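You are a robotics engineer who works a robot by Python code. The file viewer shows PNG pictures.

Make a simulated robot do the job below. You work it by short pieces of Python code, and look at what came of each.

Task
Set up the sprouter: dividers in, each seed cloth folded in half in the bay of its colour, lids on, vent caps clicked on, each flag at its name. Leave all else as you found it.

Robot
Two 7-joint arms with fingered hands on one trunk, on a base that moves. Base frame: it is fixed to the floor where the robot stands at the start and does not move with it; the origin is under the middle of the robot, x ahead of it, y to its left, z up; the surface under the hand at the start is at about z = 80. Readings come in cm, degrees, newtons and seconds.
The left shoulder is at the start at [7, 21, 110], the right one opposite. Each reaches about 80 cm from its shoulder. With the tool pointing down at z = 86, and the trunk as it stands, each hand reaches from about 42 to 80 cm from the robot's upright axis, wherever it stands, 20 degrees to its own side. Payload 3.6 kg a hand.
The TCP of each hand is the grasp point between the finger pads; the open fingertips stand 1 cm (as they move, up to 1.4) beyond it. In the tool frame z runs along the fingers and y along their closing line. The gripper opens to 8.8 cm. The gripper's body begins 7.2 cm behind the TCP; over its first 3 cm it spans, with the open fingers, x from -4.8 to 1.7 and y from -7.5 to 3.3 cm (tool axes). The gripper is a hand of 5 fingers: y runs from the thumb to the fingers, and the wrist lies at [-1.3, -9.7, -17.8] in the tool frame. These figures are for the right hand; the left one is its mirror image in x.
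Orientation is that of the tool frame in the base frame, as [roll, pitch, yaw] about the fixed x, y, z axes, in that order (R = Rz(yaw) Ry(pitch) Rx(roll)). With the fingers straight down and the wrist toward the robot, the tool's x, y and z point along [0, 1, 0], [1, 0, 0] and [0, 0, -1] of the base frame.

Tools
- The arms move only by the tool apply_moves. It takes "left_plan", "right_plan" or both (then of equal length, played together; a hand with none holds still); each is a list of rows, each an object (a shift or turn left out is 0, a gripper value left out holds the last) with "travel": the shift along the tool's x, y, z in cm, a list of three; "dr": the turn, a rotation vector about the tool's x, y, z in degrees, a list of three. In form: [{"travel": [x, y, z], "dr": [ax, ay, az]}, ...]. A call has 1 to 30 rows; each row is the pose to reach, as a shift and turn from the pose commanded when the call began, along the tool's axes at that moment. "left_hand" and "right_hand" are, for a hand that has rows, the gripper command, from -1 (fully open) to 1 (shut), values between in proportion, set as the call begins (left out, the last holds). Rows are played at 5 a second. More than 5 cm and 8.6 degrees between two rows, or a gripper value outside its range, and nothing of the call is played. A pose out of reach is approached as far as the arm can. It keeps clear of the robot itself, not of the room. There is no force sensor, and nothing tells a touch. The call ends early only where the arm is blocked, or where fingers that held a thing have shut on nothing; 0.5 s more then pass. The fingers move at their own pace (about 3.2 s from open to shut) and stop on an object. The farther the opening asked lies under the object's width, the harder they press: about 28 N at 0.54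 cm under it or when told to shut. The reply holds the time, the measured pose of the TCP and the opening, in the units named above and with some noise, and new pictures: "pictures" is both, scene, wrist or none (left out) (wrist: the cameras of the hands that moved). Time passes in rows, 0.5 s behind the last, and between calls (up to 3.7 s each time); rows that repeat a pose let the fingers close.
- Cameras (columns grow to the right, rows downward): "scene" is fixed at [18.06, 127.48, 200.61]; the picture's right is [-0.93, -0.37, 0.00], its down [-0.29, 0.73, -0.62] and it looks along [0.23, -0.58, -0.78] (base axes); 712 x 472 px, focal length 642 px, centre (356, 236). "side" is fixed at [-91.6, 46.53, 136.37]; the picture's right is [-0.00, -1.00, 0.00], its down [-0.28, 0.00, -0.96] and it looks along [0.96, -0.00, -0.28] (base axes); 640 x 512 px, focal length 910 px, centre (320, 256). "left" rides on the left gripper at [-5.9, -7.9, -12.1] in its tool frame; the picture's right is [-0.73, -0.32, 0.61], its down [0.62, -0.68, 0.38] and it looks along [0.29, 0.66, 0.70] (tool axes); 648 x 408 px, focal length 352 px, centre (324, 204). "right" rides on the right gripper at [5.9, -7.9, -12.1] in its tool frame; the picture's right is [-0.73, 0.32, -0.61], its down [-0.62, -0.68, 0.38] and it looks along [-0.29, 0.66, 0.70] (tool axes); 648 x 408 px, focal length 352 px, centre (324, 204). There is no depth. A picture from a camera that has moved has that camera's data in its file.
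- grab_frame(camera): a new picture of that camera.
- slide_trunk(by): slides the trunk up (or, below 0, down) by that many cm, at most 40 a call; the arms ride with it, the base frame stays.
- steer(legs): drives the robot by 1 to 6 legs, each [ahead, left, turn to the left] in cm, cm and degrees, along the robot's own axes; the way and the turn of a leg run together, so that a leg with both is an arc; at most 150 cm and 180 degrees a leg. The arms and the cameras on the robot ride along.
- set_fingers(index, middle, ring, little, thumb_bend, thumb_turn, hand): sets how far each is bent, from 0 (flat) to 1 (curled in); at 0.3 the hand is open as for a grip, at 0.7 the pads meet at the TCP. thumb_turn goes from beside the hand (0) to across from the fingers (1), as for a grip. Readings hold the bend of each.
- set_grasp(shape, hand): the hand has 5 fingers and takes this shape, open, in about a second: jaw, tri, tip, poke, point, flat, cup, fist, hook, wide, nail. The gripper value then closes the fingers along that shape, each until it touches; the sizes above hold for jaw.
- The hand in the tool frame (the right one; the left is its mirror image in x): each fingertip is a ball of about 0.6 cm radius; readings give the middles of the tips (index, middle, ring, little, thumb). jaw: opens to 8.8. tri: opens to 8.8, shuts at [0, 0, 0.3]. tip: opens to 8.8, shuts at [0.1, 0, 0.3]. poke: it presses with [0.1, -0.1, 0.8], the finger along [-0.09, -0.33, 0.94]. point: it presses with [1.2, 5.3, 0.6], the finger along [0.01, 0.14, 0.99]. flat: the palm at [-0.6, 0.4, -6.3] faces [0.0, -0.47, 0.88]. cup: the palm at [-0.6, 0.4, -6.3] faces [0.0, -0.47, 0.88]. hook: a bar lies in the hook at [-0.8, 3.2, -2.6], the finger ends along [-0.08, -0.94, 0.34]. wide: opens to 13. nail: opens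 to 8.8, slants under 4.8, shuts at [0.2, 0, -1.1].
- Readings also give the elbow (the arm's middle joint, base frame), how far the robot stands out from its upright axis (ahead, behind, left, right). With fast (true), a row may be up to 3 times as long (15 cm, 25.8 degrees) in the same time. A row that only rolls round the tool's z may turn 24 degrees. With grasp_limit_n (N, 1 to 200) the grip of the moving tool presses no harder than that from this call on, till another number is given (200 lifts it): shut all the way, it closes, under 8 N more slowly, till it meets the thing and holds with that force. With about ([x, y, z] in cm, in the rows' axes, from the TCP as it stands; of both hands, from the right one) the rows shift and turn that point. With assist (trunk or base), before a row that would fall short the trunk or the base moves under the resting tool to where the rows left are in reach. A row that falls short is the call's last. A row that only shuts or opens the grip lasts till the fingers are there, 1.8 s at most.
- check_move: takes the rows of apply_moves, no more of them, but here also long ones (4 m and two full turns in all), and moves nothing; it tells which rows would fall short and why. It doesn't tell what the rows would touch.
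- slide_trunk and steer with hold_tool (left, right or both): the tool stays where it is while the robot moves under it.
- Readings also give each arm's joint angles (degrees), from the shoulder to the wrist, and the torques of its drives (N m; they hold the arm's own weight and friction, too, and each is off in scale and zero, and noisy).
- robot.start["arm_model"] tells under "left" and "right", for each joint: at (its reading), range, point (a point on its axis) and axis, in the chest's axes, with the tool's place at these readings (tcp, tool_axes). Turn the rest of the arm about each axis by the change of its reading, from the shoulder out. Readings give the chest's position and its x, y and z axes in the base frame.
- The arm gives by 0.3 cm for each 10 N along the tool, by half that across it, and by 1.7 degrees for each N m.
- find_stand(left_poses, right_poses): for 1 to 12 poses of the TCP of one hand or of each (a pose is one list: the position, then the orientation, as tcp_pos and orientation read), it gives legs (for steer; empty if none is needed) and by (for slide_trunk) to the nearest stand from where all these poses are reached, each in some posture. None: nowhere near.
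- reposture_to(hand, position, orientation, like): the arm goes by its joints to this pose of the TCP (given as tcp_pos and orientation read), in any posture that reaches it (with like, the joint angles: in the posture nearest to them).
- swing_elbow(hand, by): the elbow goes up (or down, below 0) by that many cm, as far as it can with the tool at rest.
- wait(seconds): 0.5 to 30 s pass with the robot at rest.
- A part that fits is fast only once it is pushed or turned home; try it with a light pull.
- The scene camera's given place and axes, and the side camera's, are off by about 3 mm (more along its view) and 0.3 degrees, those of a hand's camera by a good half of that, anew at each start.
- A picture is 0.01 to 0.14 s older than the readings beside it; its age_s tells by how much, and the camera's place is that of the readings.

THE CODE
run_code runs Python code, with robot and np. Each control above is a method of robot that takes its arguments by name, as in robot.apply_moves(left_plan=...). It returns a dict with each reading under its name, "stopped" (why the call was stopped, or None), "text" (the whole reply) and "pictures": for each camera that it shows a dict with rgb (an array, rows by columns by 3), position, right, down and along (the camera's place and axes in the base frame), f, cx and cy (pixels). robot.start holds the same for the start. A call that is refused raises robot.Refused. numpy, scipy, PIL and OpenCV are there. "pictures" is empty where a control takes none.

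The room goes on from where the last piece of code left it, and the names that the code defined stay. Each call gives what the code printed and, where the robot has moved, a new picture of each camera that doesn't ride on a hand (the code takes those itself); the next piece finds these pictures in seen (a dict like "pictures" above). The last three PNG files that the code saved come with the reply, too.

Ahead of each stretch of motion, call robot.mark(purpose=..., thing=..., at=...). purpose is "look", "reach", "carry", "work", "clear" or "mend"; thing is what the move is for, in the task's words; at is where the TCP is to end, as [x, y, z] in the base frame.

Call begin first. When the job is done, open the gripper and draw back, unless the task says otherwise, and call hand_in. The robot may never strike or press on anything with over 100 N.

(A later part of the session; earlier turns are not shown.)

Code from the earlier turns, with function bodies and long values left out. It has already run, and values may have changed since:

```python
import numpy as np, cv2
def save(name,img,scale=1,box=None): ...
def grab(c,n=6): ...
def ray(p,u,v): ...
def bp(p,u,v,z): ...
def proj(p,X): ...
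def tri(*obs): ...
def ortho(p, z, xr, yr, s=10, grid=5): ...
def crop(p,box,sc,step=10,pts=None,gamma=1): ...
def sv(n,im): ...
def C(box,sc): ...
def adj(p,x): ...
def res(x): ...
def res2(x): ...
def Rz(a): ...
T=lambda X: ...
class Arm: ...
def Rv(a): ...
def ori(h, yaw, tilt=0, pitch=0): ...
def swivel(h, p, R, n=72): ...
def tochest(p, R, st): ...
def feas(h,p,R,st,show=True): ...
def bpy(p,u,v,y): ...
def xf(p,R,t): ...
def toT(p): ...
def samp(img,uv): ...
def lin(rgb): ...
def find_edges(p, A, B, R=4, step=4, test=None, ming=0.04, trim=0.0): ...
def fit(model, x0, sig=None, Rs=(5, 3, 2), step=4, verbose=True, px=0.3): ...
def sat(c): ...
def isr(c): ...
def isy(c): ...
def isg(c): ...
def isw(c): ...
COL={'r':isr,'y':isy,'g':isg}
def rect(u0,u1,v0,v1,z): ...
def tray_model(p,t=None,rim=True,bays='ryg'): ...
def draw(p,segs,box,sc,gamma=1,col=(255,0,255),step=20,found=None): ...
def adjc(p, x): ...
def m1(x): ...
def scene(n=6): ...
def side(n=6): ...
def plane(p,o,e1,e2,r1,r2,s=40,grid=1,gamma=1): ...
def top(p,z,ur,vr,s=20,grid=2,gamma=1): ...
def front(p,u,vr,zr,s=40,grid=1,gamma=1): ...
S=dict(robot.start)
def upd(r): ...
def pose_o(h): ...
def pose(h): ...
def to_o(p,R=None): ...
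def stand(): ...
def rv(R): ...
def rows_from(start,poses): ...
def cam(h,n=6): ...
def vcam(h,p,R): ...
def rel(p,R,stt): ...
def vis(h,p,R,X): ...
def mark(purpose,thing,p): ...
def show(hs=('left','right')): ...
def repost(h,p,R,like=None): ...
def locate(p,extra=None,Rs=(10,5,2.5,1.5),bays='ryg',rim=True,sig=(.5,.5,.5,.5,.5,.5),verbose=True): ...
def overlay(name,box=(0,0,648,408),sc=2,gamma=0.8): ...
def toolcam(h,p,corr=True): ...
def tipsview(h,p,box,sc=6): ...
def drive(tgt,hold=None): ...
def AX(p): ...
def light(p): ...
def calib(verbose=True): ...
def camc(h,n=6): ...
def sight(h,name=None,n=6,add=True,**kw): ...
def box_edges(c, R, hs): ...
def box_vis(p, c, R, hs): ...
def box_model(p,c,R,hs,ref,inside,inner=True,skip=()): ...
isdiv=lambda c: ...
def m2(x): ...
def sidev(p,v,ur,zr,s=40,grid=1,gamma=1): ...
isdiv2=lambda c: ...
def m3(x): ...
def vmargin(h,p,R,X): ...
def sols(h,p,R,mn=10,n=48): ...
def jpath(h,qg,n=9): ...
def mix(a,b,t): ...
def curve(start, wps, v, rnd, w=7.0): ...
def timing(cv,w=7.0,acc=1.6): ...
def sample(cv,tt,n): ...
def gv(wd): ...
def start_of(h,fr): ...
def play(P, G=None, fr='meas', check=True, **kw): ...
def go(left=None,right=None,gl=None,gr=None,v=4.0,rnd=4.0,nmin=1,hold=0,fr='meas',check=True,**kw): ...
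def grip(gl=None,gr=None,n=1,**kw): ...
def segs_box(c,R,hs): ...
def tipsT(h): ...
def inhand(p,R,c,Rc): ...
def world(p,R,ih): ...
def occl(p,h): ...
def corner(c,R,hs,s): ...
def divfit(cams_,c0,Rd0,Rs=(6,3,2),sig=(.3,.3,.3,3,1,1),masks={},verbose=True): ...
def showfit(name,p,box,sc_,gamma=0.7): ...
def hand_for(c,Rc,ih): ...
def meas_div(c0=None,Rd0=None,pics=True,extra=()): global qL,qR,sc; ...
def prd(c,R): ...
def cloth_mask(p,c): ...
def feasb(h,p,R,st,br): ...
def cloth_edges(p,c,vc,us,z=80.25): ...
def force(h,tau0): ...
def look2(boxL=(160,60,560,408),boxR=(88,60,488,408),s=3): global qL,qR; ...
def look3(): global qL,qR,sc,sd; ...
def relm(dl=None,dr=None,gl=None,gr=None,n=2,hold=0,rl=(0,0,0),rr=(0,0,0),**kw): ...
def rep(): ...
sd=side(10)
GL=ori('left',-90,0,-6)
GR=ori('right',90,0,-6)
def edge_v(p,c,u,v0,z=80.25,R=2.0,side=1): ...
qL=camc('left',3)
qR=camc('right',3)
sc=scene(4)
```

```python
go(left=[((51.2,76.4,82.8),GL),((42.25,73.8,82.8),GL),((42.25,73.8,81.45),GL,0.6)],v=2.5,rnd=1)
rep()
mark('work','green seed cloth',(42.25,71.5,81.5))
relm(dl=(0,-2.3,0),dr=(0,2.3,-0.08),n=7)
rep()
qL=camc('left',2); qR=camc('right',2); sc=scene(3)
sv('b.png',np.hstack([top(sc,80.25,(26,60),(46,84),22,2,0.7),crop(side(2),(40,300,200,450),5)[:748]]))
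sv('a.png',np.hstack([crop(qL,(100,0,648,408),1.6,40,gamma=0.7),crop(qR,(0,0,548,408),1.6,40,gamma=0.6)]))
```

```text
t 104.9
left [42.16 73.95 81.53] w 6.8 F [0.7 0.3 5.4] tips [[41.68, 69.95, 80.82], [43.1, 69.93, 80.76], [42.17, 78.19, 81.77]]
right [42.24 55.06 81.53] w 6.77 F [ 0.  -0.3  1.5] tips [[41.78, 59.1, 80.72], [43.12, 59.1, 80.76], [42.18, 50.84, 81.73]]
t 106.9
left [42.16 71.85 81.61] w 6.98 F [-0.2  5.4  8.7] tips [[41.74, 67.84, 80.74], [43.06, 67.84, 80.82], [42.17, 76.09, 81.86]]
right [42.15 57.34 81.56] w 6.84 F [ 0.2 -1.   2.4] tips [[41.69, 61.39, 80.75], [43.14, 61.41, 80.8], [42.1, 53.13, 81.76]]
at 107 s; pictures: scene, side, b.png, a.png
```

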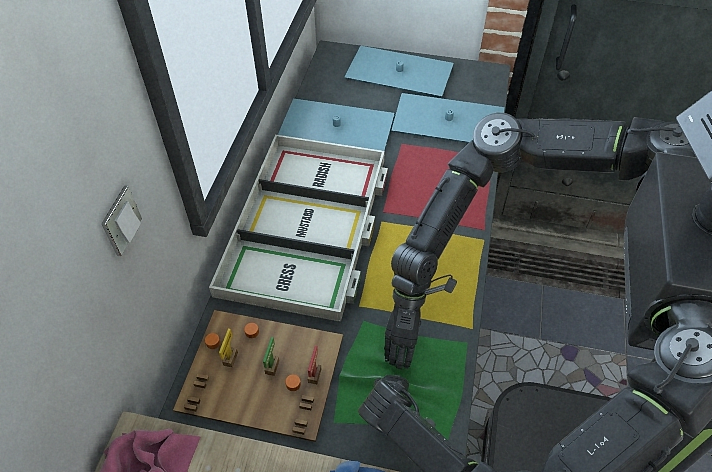

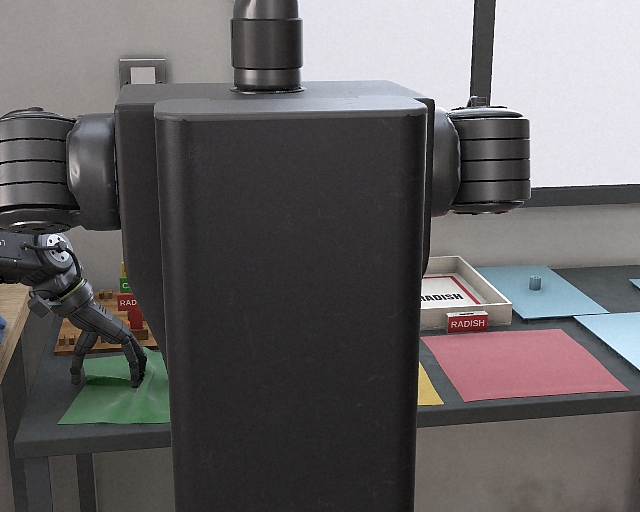

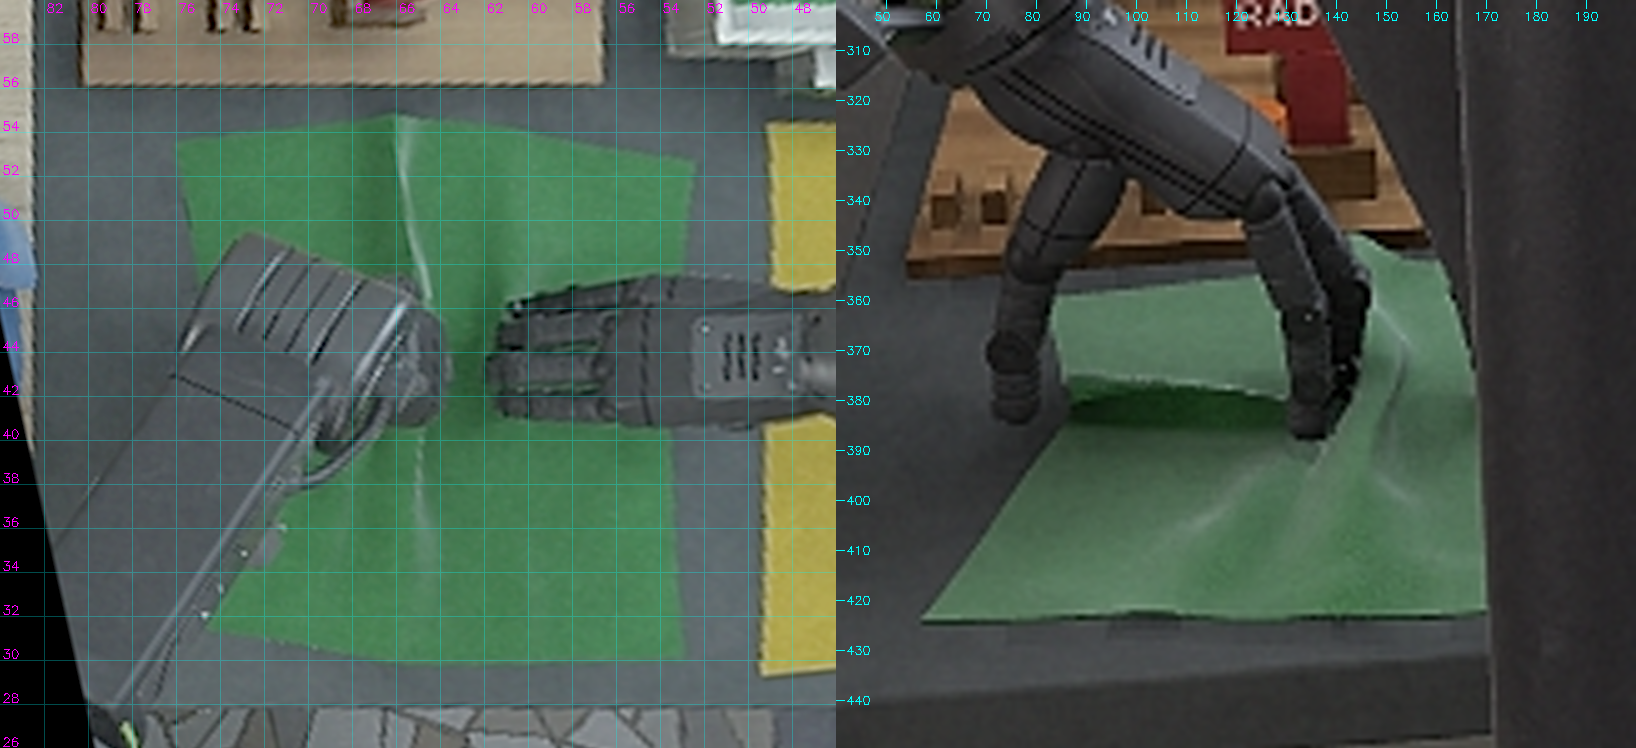

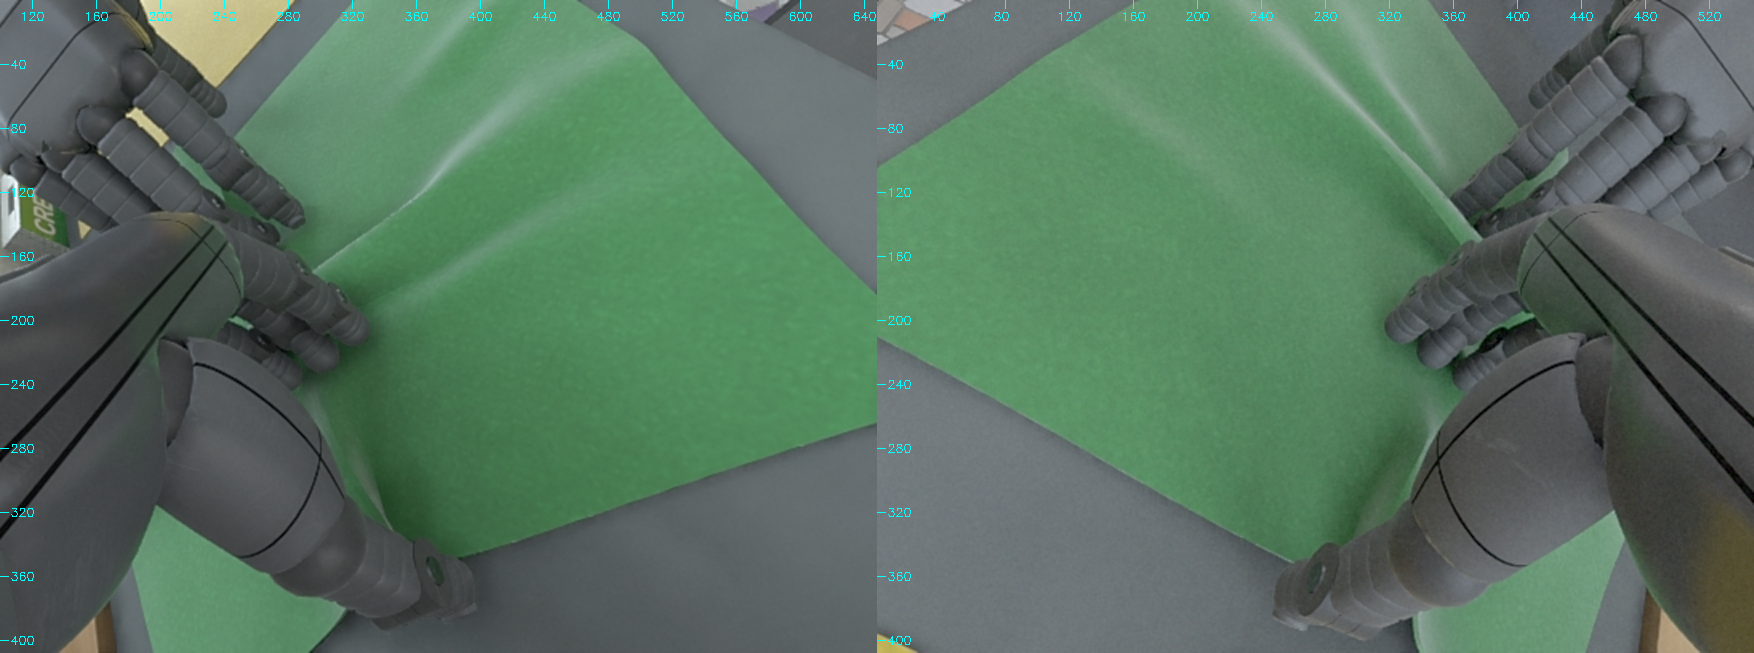

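```python
def edge_scan(p,c,u,vin,vout,z=80.25):
    vs=np.linspace(vin,vout,int(abs(vout-vin)/0.02)); X=np.stack([np.full_like(vs,u),vs,np.full_like(vs,z)],-1); uv=proj(p,X); H,W=p['rgb'].shape[:2]
    ok=(uv>1).all(1)&(uv[:,0]<W-1)&(uv[:,1]<H-1)
    col=samp(lin(p['rgb']),uv); m=np.array([COL[c](x) for x in col])&ok
    if not m.any(): return np.nan
    i=np.where(m)[0][-1]
    if i>len(vs)-15 or not ok[min(i+12,len(vs)-1)]: return np.nan
    return round(float(vs[i]),2)
qL=camc('left',3); qR=camc('right',3); sc=scene(4); sd=side(3)
for u in (32,33.5,35,38,42,48,51,52.5):
    print(u,'L',[edge_scan(p,'g',u,72,79) for p in (qL,sc,sd)],'R',[edge_scan(p,'g',u,57,50) for p in (qR,qL,sc)])
sv('a.png',np.hstack([top(qL,80.25,(26,58),(50,80),24,2,0.7),top(qR,80.25,(26,58),(50,80),24,2,0.7)]))
GL=ori('left',-90,0,-4); GR=ori('right',90,0,-4)
print(robot.check_move(left_plan=rows_from(pose('left'),[((33.3,72.5,84),GL),((33.3,70.9,81.4),GL)]),right_plan=rows_from(pose('right'),[((33.3,57.2,84),GR),((33.3,58.8,81.4),GR)]))['text'])
```

```text
32 L [nan, 74.55, 77.3] R [nan, nan, 52.89]
33.5 L [77.15, 73.81, 77.13] R [53.31, nan, 53.03]
35 L [76.79, 72.8, 76.75] R [53.41, 53.47, 53.13]
38 L [76.15, nan, 76.09] R [53.53, 53.59, 53.27]
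42 L [75.29, nan, 75.31] R [53.83, 53.79, nan]
48 L [nan, 75.27, 75.17] R [nan, nan, 52.79]
51 L [nan, 75.79, 75.87] R [nan, nan, 52.45]
52.5 L [nan, 76.07, 76.01] R [nan, nan, 52.23]
every row is in reach
left fingertips at the last pose, as now bent (base frame): [[21.3, 71.5, 80.3], [22.7, 71.8, 80.4], [24.1, 72.0, 80.7], [25.3, 72.1, 81.9], [20.5, 79.8, 81.2]]
right fingertips at the last pose, as now bent (base frame): [[22.0, 67.7, 80.7], [23.4, 68.0, 80.7], [24.8, 68.2, 80.9], [26.1, 68.5, 82.2], [24.0, 59.6, 81.3]]
at 107 s; pictures: scene, side, a.png
```

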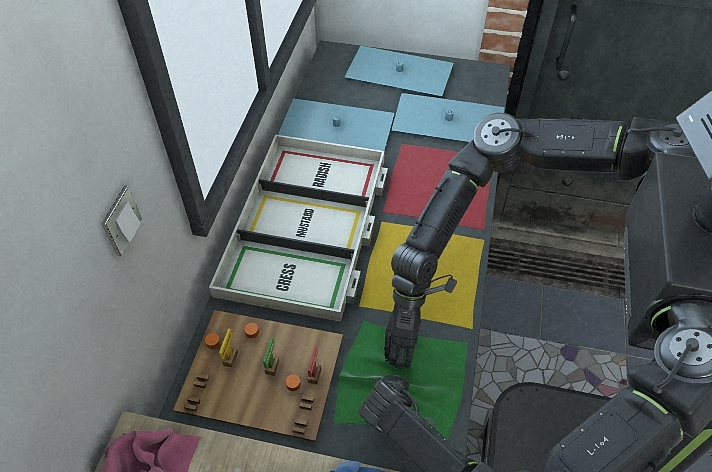

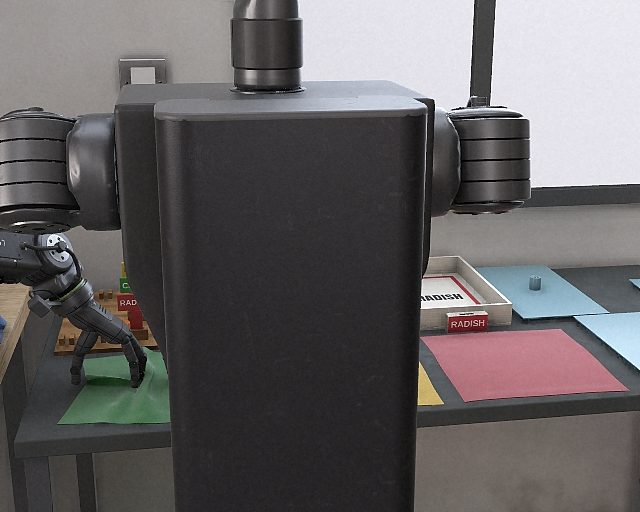

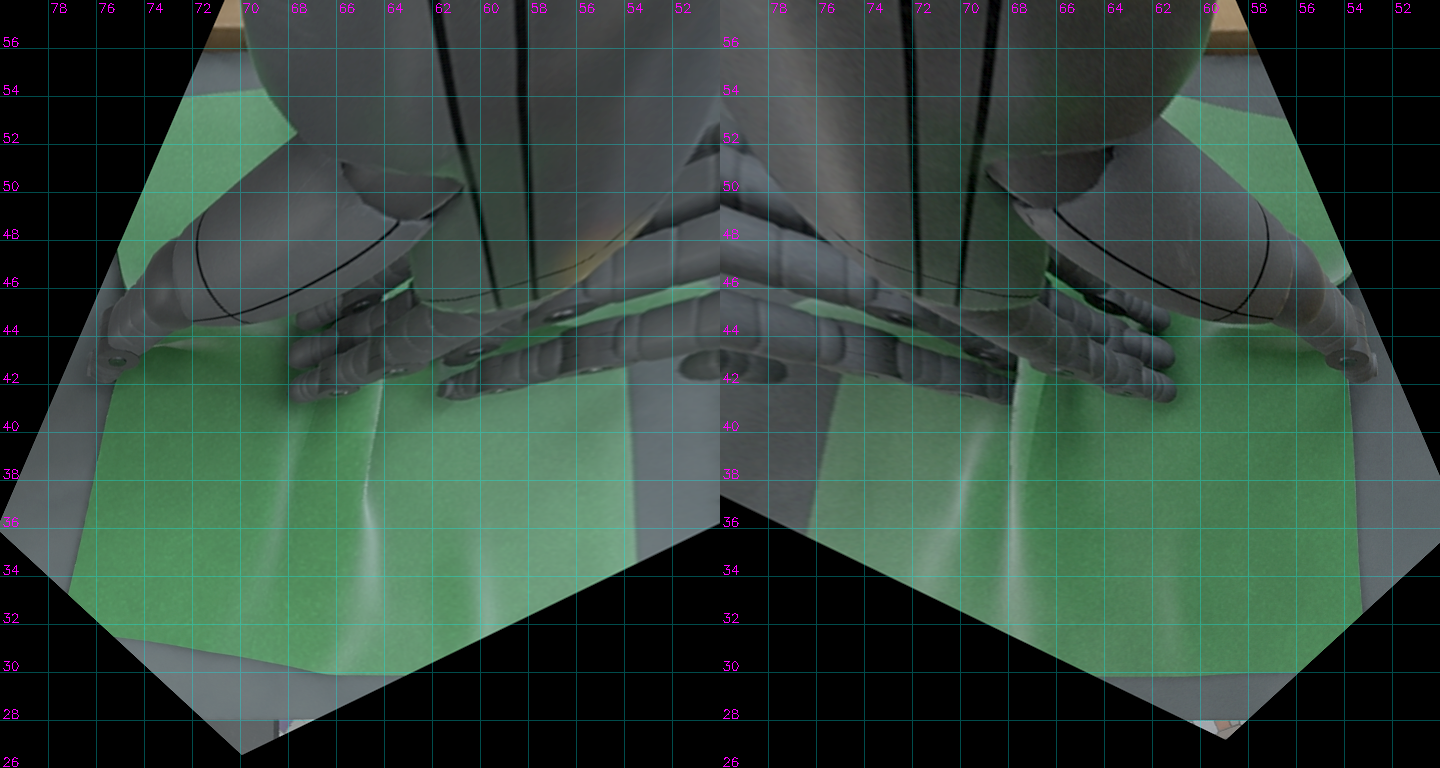

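```python
def view_cloth(vr=(46,84),box=(40,300,200,450)):
    global qL,qR,sc,sd
    qL=camc('left',2); qR=camc('right',2); sc=scene(3); sd=side(2)
    a=top(sc,80.25,(26,60),vr,22,2,0.7); b=crop(sd,box,5); n=min(len(a),len(b)); sv('b.png',np.hstack([a[:n],b[:n]]))
    sv('a.png',np.hstack([crop(qL,(100,0,648,408),1.6,40,gamma=0.7),crop(qR,(0,0,548,408),1.6,40,gamma=0.6)]))
def gather(u,vl,vr,push,lift=1.6,zl=81.42,zr=81.33,g=None,first=None):
    pl_,Rl_=pose('left'); pr_,Rr_=pose('right')
    a=np.array([u,vl+4.07,zl]); b=np.array([u,vr-4.07,zr]); up=np.array([0,0,lift])
    L=first[0] if first else [(pl_+[0,0.5,lift],Rl_,1.2)]; R_=first[1] if first else [(pr_+[0,-0.5,lift],Rr_,1.2)]
    go(left=L+[(a+up,GL),(a,GL,0.6)],right=R_+[(b+up,GR),(b,GR,0.6)],v=3,rnd=1.2,gl=g,gr=g)
    rep()
    relm(dl=(0,-push,0),dr=(0,push,0),n=5)
    rep()
mark('work','green seed cloth',(33.3,71,81.4))
gather(33.3,68.4,61.7,1.5)
view_cloth()
sv('c.png',np.hstack([top(qL,80.25,(26,44),(54,76),36,2,0.7),top(qR,80.25,(26,44),(54,76),36,2,0.7)]))
```

```text
t 109.0
left [33.29 72.32 81.4 ] w 6.73 F [ 0.9  1.5 11.3] tips [[32.79, 68.32, 80.85], [34.29, 68.32, 80.78], [33.3, 76.57, 81.49]]
right [33.37 57.62 81.39] w 6.8 F [ 0.5 -1.3  6.7] tips [[32.89, 61.69, 80.73], [34.4, 61.67, 80.77], [33.35, 53.4, 81.43]]
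t 110.6
left [33.31 70.96 81.42] w 6.52 F [ 1.3  8.  12.9] tips [[32.82, 66.96, 80.86], [34.31, 67.4, 80.89], [33.32, 75.21, 81.51]]
right [33.36 59.04 81.4 ] w 6.73 F [ 0.9 -4.5  7.1] tips [[32.88, 63.12, 80.75], [34.21, 62.9, 80.83], [33.34, 54.83, 81.44]]
at 111 s; pictures: scene, side, b.png, a.png, c.png
```

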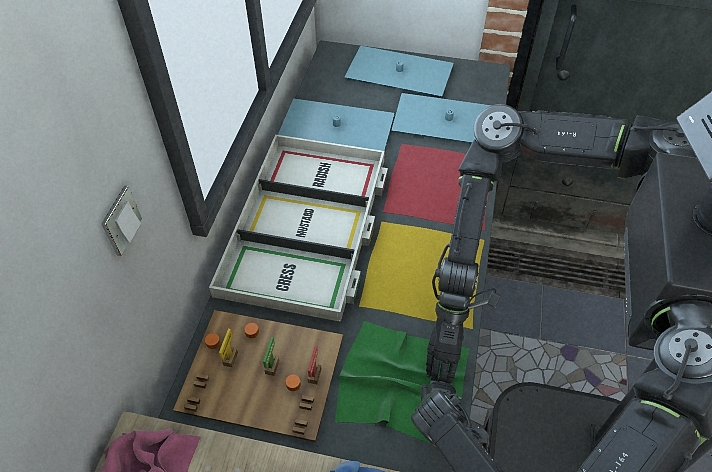

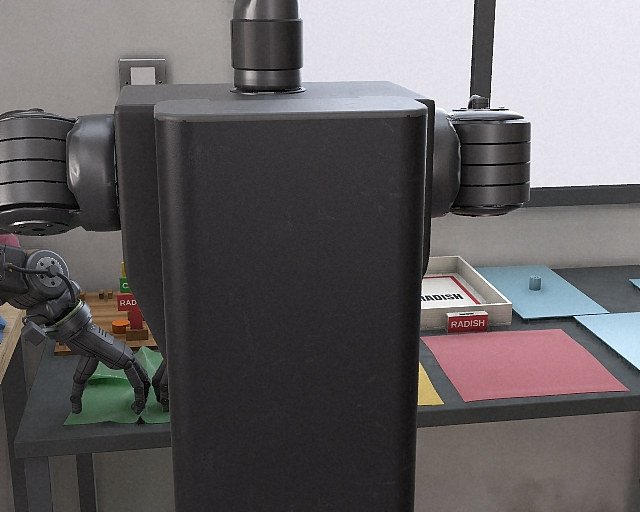

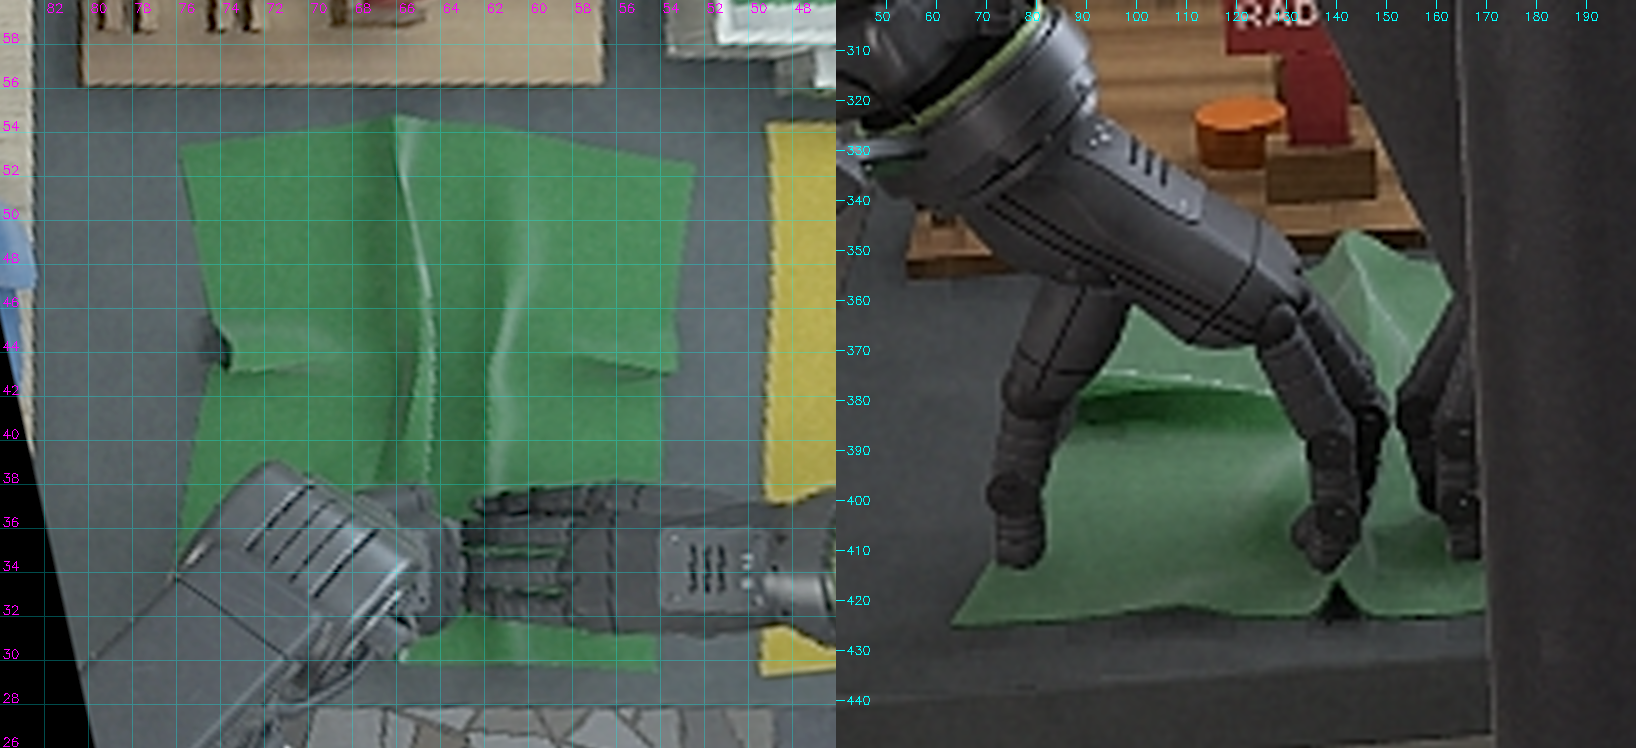

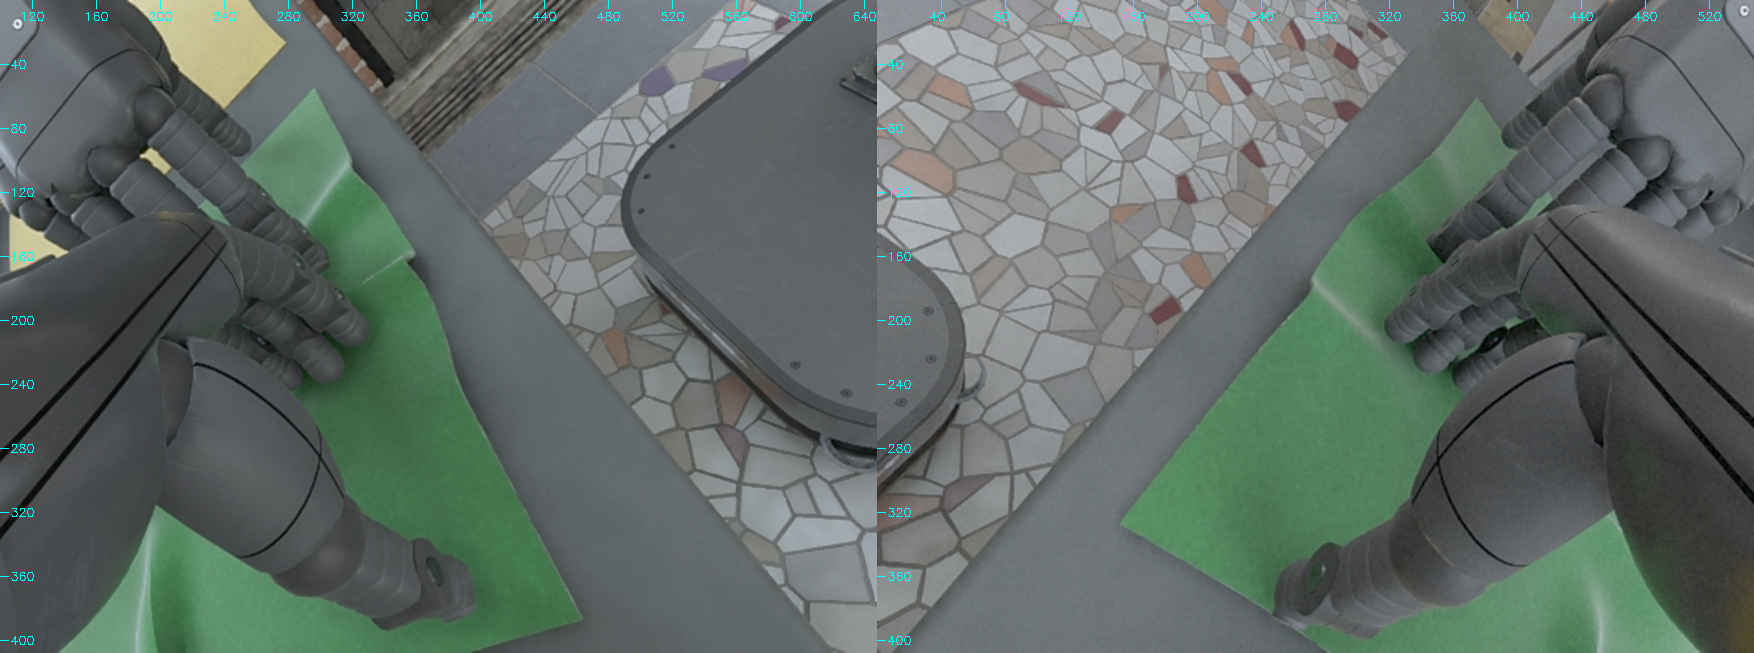

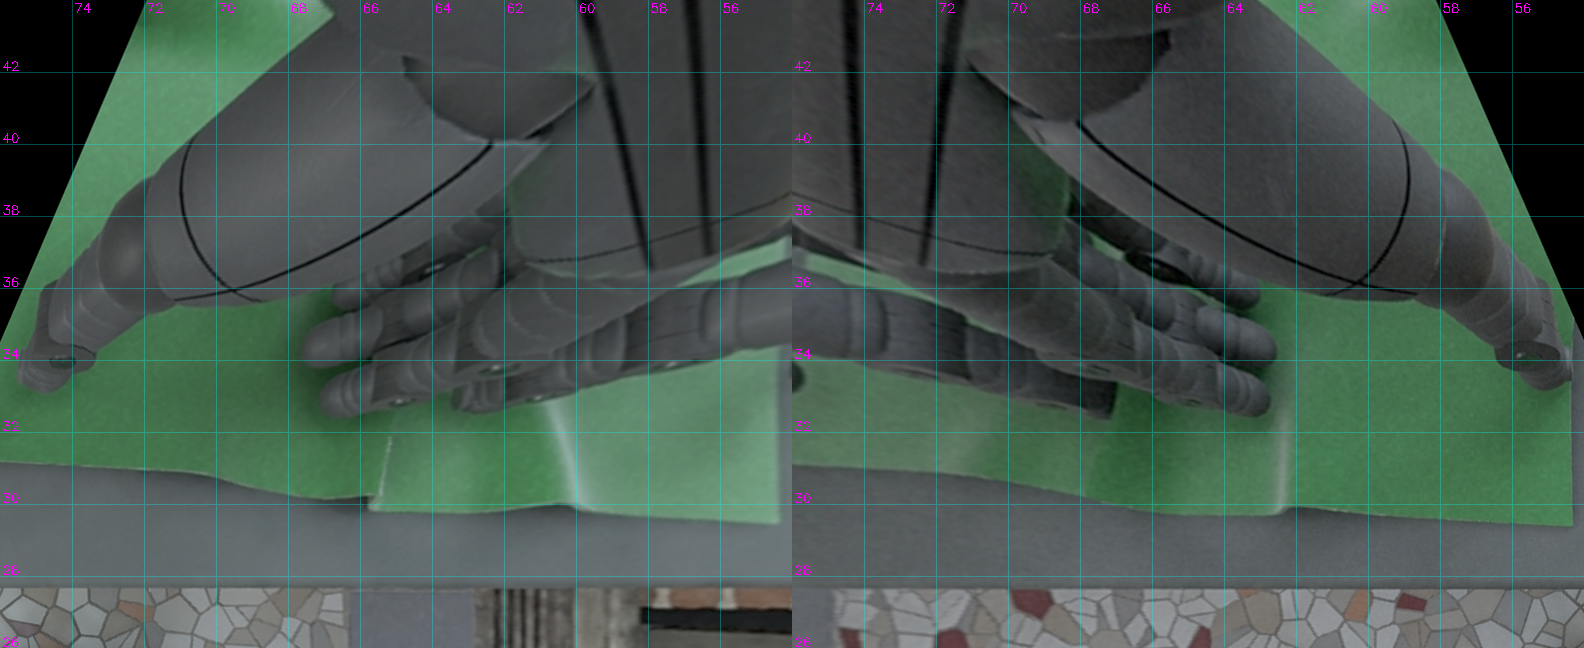

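```python
import inspect
view_cloth(); rep(); show()
sv('c.png',crop(sc,(0,0,712,472),2,50))
print(S['left_fingertips'],S['right_fingertips'])
print([k for k in S.keys()])
```

```text
t 110.6
left [33.31 70.96 81.42] w 6.52 F [ 1.3  8.  12.9] tips [[32.82, 66.96, 80.86], [34.31, 67.4, 80.89], [33.32, 75.21, 81.51]]
right [33.36 59.04 81.4 ] w 6.73 F [ 0.9 -4.5  7.1] tips [[32.88, 63.12, 80.75], [34.21, 62.9, 80.83], [33.34, 54.83, 81.44]]
t 110.6 stopped None stand [ -6.05  52.28  -0.27 120.21]
left [33.31 70.96 81.42] y [ 0.004 -0.998 -0.07 ] z [ 0.001  0.07  -0.998] w 6.52 q [63.1, 62.2, -95.7, 109.4, -84.7, 43.3, 126.2] elb [ 16.  99. 112.]
right [33.36 59.04 81.4 ] y [-0.004  0.998 -0.07 ] z [ 0.002 -0.07  -0.998] w 6.73 q [83.0, 14.1, -120.1, 97.8, 79.1, -26.8, -2.8] elb [ 31.  26. 115.]
[[-0.51, 4.03, 0.27], [0.98, 3.59, 0.28], [2.31, 4.14, -0.02], [3.51, 4.07, -1.25], [0.02, -4.24, 0.2]] [[0.47, 4.11, 0.37], [-0.86, 3.88, 0.31], [-2.26, 4.09, 0.1], [-3.59, 4.03, -1.23], [0.04, -4.21, 0.26]]
['stopped', 'text', 'clock', 'left_tcp_pos', 'left_orientation', 'left_grip_width', 'left_shape', 'left_bend', 'left_fingertips', 'left_joint angles', 'left_joint torques', 'left_elbow', 'right_tcp_pos', 'right_orientation', 'right_grip_width', 'right_shape', 'right_bend', 'right_fingertips', 'right_joint angles', 'right_joint torques', 'right_elbow', 'trunk travel left (down, up)', 'robot x, y, heading', 'stands out', 'chest position', 'chest axes', 'pictures', 'arm_model', "left joints allow a turn about the tool's z of", "right joints allow a turn about the tool's z of", 'stopped in row 2 (left hand)', 'stopped in row 9 (left hand)']
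at 111 s; pictures: b.png, a.png, c.png
```

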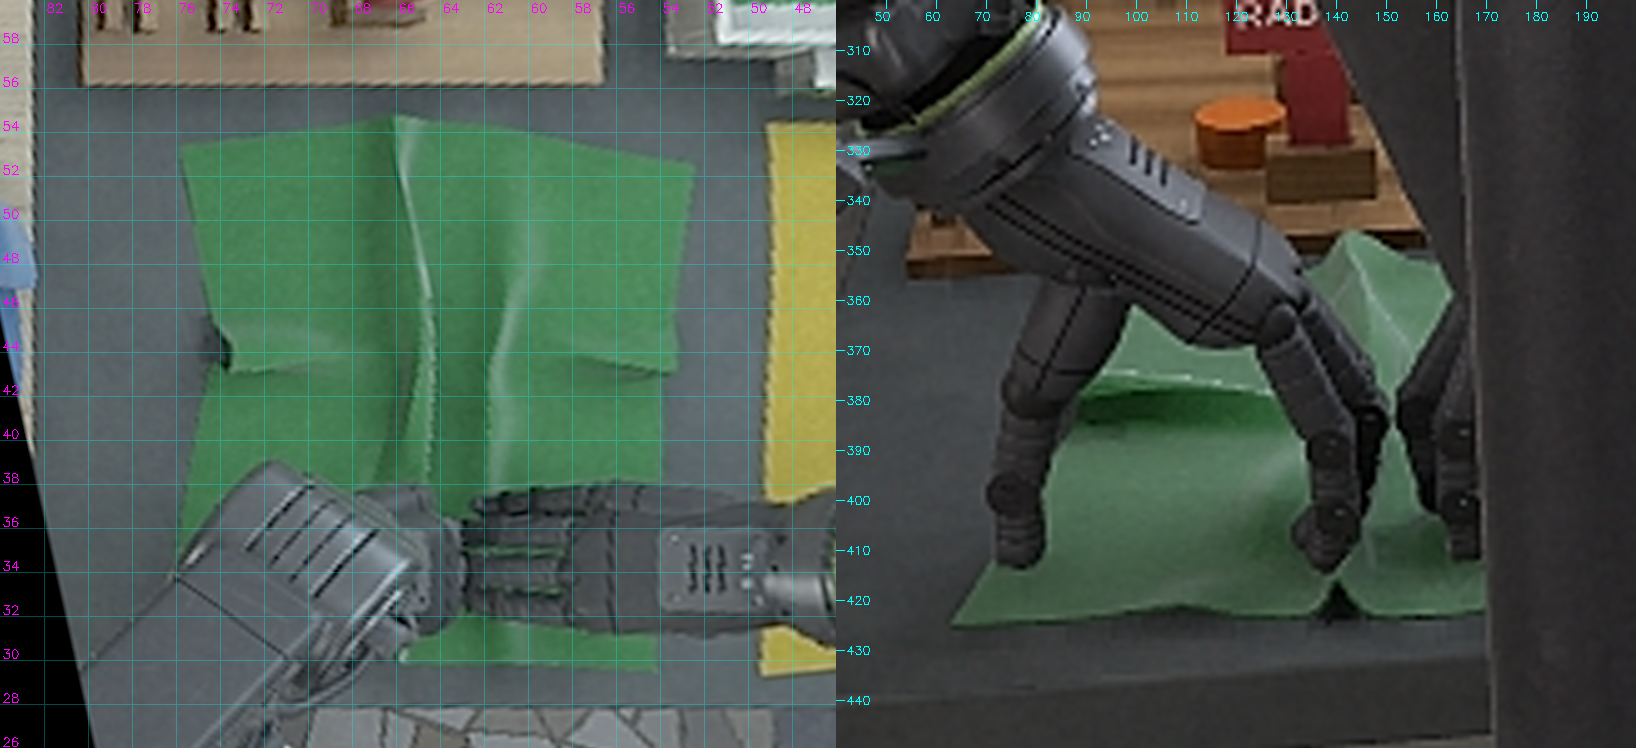

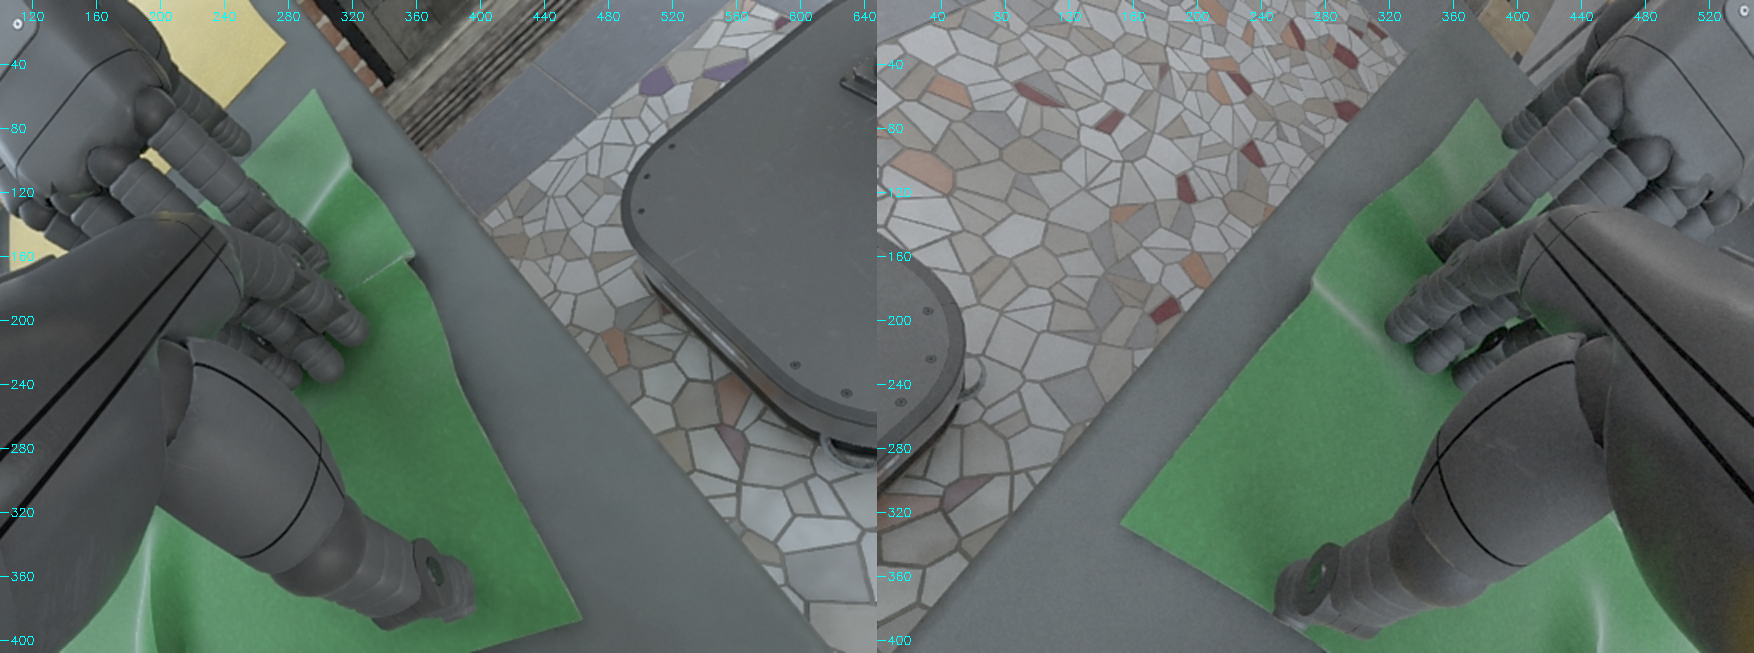

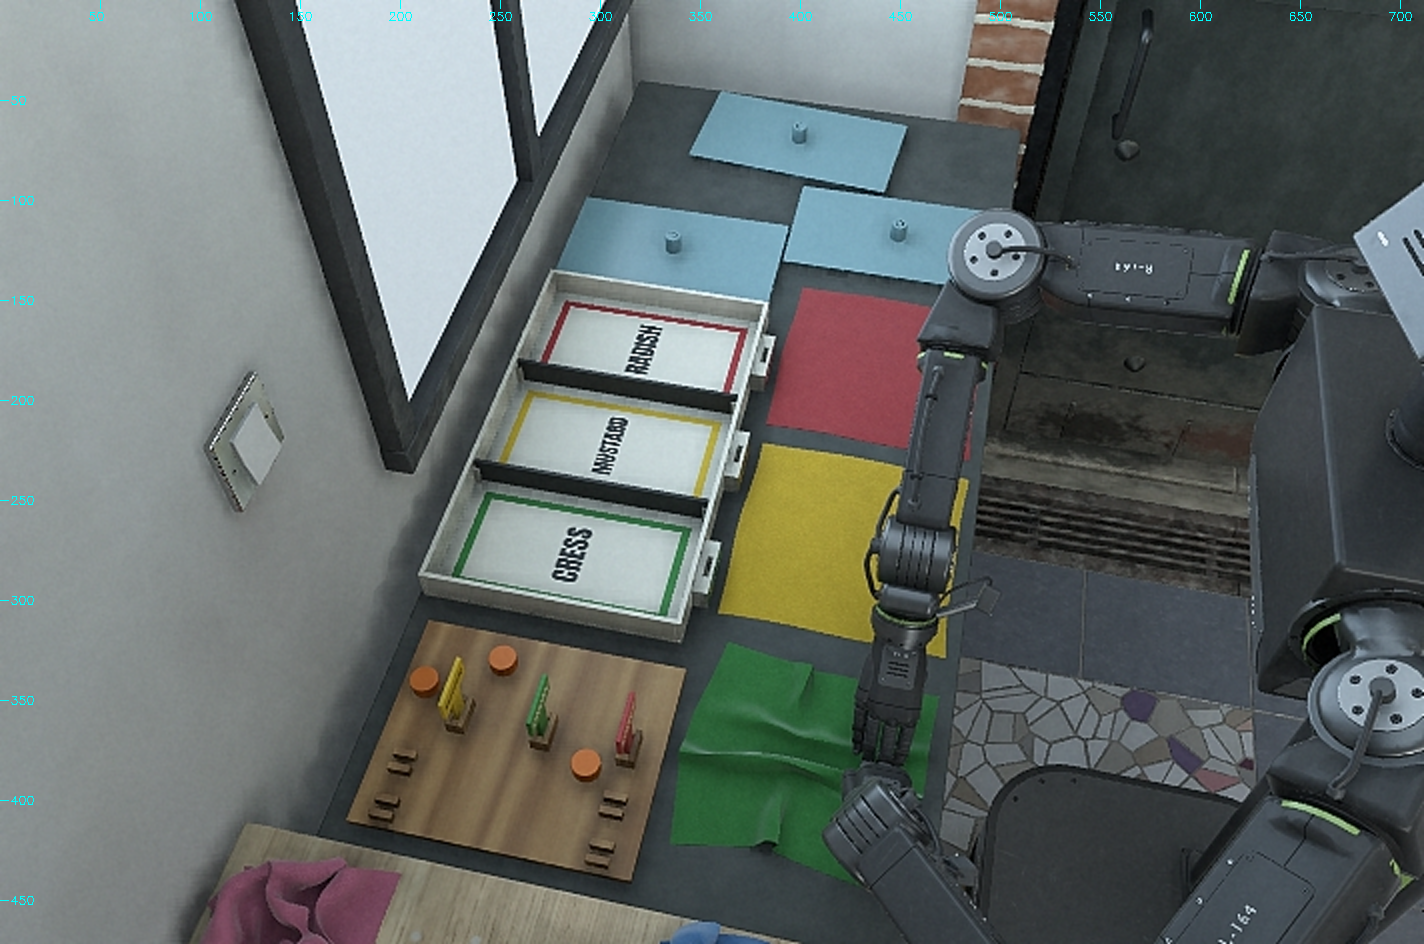

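```python
qL=camc('left',6); qR=camc('right',6); sc=scene(12); sd=side(10)
sv('a.png',np.hstack([crop(qL,(220,40,480,408),2.6,20,gamma=0.8),crop(qR,(130,40,400,408),2.6,20,gamma=0.7)]))
t=top(sc,80.25,(36,57),(50,78),45,0,1).astype(float)
g=t[...,1]; g=np.clip((g-60)/(150-60),0,1)
sv('b.png',np.dstack([g*255]*3).astype(np.uint8))
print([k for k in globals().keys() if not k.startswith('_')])
```

```text
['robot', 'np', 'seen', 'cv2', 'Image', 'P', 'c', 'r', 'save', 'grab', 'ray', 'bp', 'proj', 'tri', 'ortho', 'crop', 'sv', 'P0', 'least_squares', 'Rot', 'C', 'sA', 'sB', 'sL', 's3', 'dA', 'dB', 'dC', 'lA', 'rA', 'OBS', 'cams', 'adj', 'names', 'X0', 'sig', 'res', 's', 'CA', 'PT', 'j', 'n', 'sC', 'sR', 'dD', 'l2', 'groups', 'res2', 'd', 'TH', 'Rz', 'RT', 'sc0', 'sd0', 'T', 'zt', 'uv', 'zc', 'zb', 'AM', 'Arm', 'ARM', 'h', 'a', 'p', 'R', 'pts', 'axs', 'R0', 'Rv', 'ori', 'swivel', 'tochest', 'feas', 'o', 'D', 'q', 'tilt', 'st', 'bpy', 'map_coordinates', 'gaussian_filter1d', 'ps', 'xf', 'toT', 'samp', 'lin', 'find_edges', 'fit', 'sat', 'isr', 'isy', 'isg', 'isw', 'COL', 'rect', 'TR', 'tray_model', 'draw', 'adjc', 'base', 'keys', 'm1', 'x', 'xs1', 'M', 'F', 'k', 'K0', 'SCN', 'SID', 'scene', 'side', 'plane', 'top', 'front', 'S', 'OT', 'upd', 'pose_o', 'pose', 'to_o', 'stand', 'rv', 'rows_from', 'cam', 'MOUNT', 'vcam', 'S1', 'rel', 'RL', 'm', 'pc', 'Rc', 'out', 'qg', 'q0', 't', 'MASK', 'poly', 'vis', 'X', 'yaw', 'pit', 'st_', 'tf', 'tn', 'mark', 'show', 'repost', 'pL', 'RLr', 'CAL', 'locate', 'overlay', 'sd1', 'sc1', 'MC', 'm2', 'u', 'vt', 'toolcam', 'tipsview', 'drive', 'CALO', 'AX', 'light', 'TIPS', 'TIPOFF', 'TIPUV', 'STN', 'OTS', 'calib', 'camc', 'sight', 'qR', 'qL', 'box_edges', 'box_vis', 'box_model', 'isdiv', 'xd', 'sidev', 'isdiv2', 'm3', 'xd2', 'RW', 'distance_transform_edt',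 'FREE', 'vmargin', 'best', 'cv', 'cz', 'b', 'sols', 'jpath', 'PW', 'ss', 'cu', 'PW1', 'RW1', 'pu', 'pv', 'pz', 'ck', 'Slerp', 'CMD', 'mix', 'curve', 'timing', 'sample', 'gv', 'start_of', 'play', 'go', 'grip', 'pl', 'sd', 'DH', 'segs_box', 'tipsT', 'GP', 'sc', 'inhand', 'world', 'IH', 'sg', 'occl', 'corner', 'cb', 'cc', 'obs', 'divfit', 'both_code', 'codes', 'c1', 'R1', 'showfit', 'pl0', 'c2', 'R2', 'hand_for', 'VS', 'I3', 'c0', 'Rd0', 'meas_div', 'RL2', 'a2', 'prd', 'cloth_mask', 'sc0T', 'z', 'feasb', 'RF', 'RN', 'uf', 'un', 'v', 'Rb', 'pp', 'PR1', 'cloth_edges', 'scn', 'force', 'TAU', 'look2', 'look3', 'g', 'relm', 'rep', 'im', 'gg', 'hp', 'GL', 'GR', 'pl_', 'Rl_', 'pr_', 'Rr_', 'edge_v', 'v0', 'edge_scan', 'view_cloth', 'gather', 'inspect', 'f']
at 111 s; pictures: a.png, b.png
```

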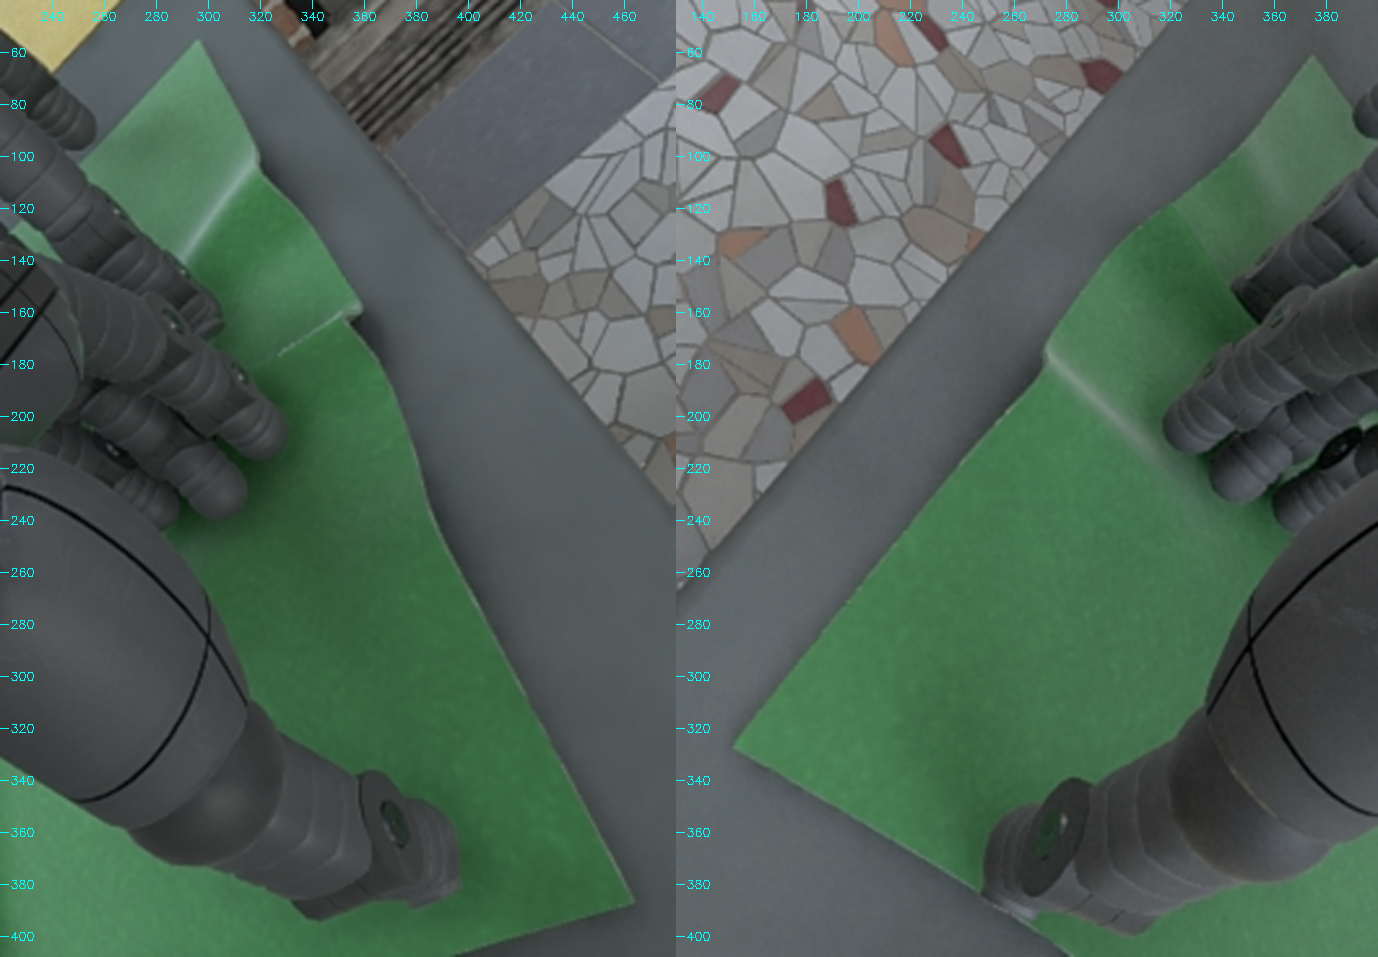

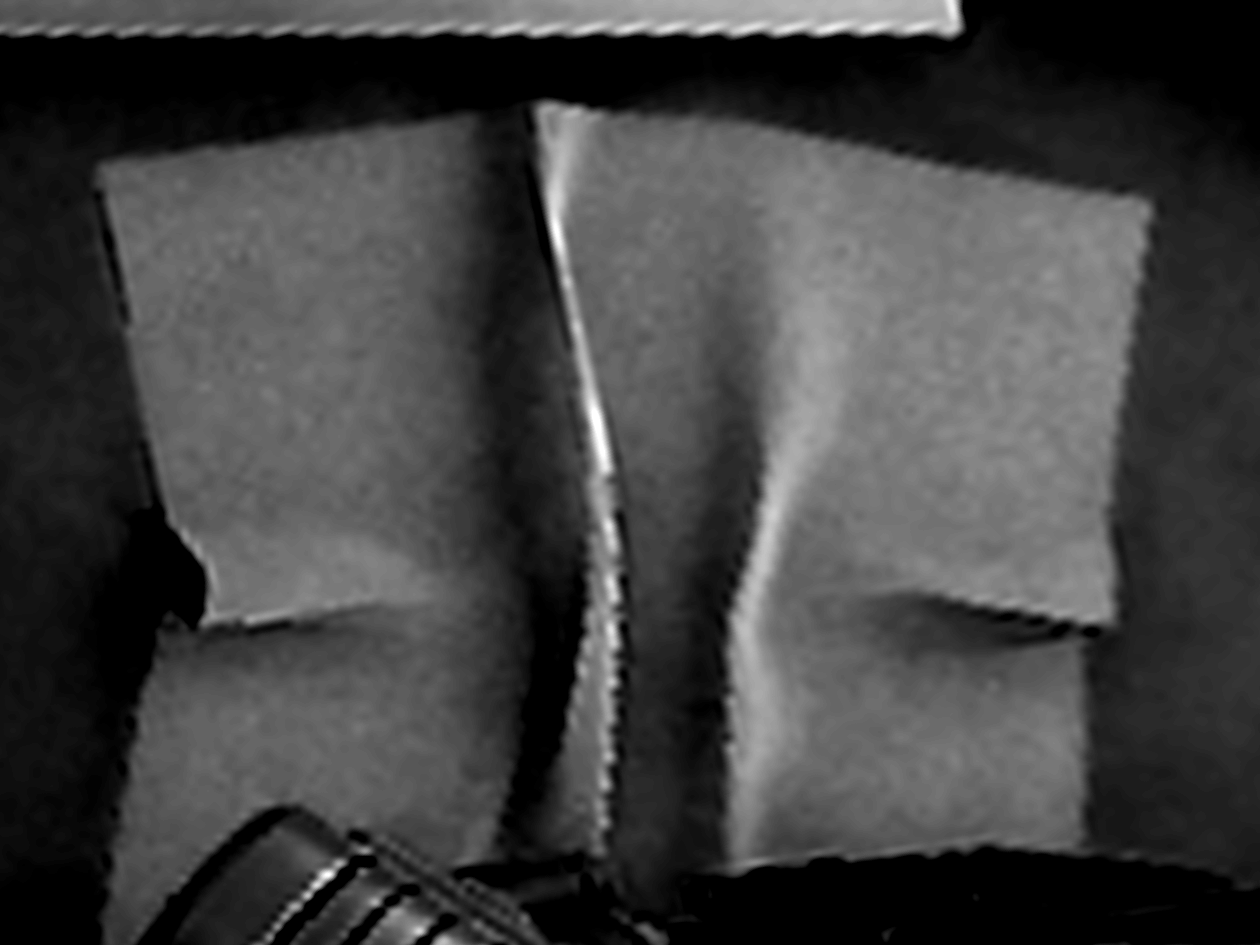

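```python
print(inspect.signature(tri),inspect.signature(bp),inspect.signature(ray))
for nm,a,b in [('cornerR',(296,56),(152,327)),('cornerL',(463,387),(375,61)),('crest2',(319,102),(271,176)),('crest1',(359,159),(322,118))]:
    try: print(nm,tri([(qL,a),(qR,b)]))
    except Exception as e:
        print(e); print(nm,tri([qL,qR],[a,b]))
print(bp(qL,(296,56),80.3),bp(qR,(152,327),80.3),bp(qL,(463,387),80.3),bp(qR,(375,61),80.3))
import time; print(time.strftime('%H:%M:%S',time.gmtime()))
```

```text
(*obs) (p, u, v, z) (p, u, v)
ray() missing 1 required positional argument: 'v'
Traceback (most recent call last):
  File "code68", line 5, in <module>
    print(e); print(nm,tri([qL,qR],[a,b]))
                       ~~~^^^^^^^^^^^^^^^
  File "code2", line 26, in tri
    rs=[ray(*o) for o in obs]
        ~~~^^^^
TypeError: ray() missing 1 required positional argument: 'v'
at 111 s; pictures: none, as the robot has not moved
```

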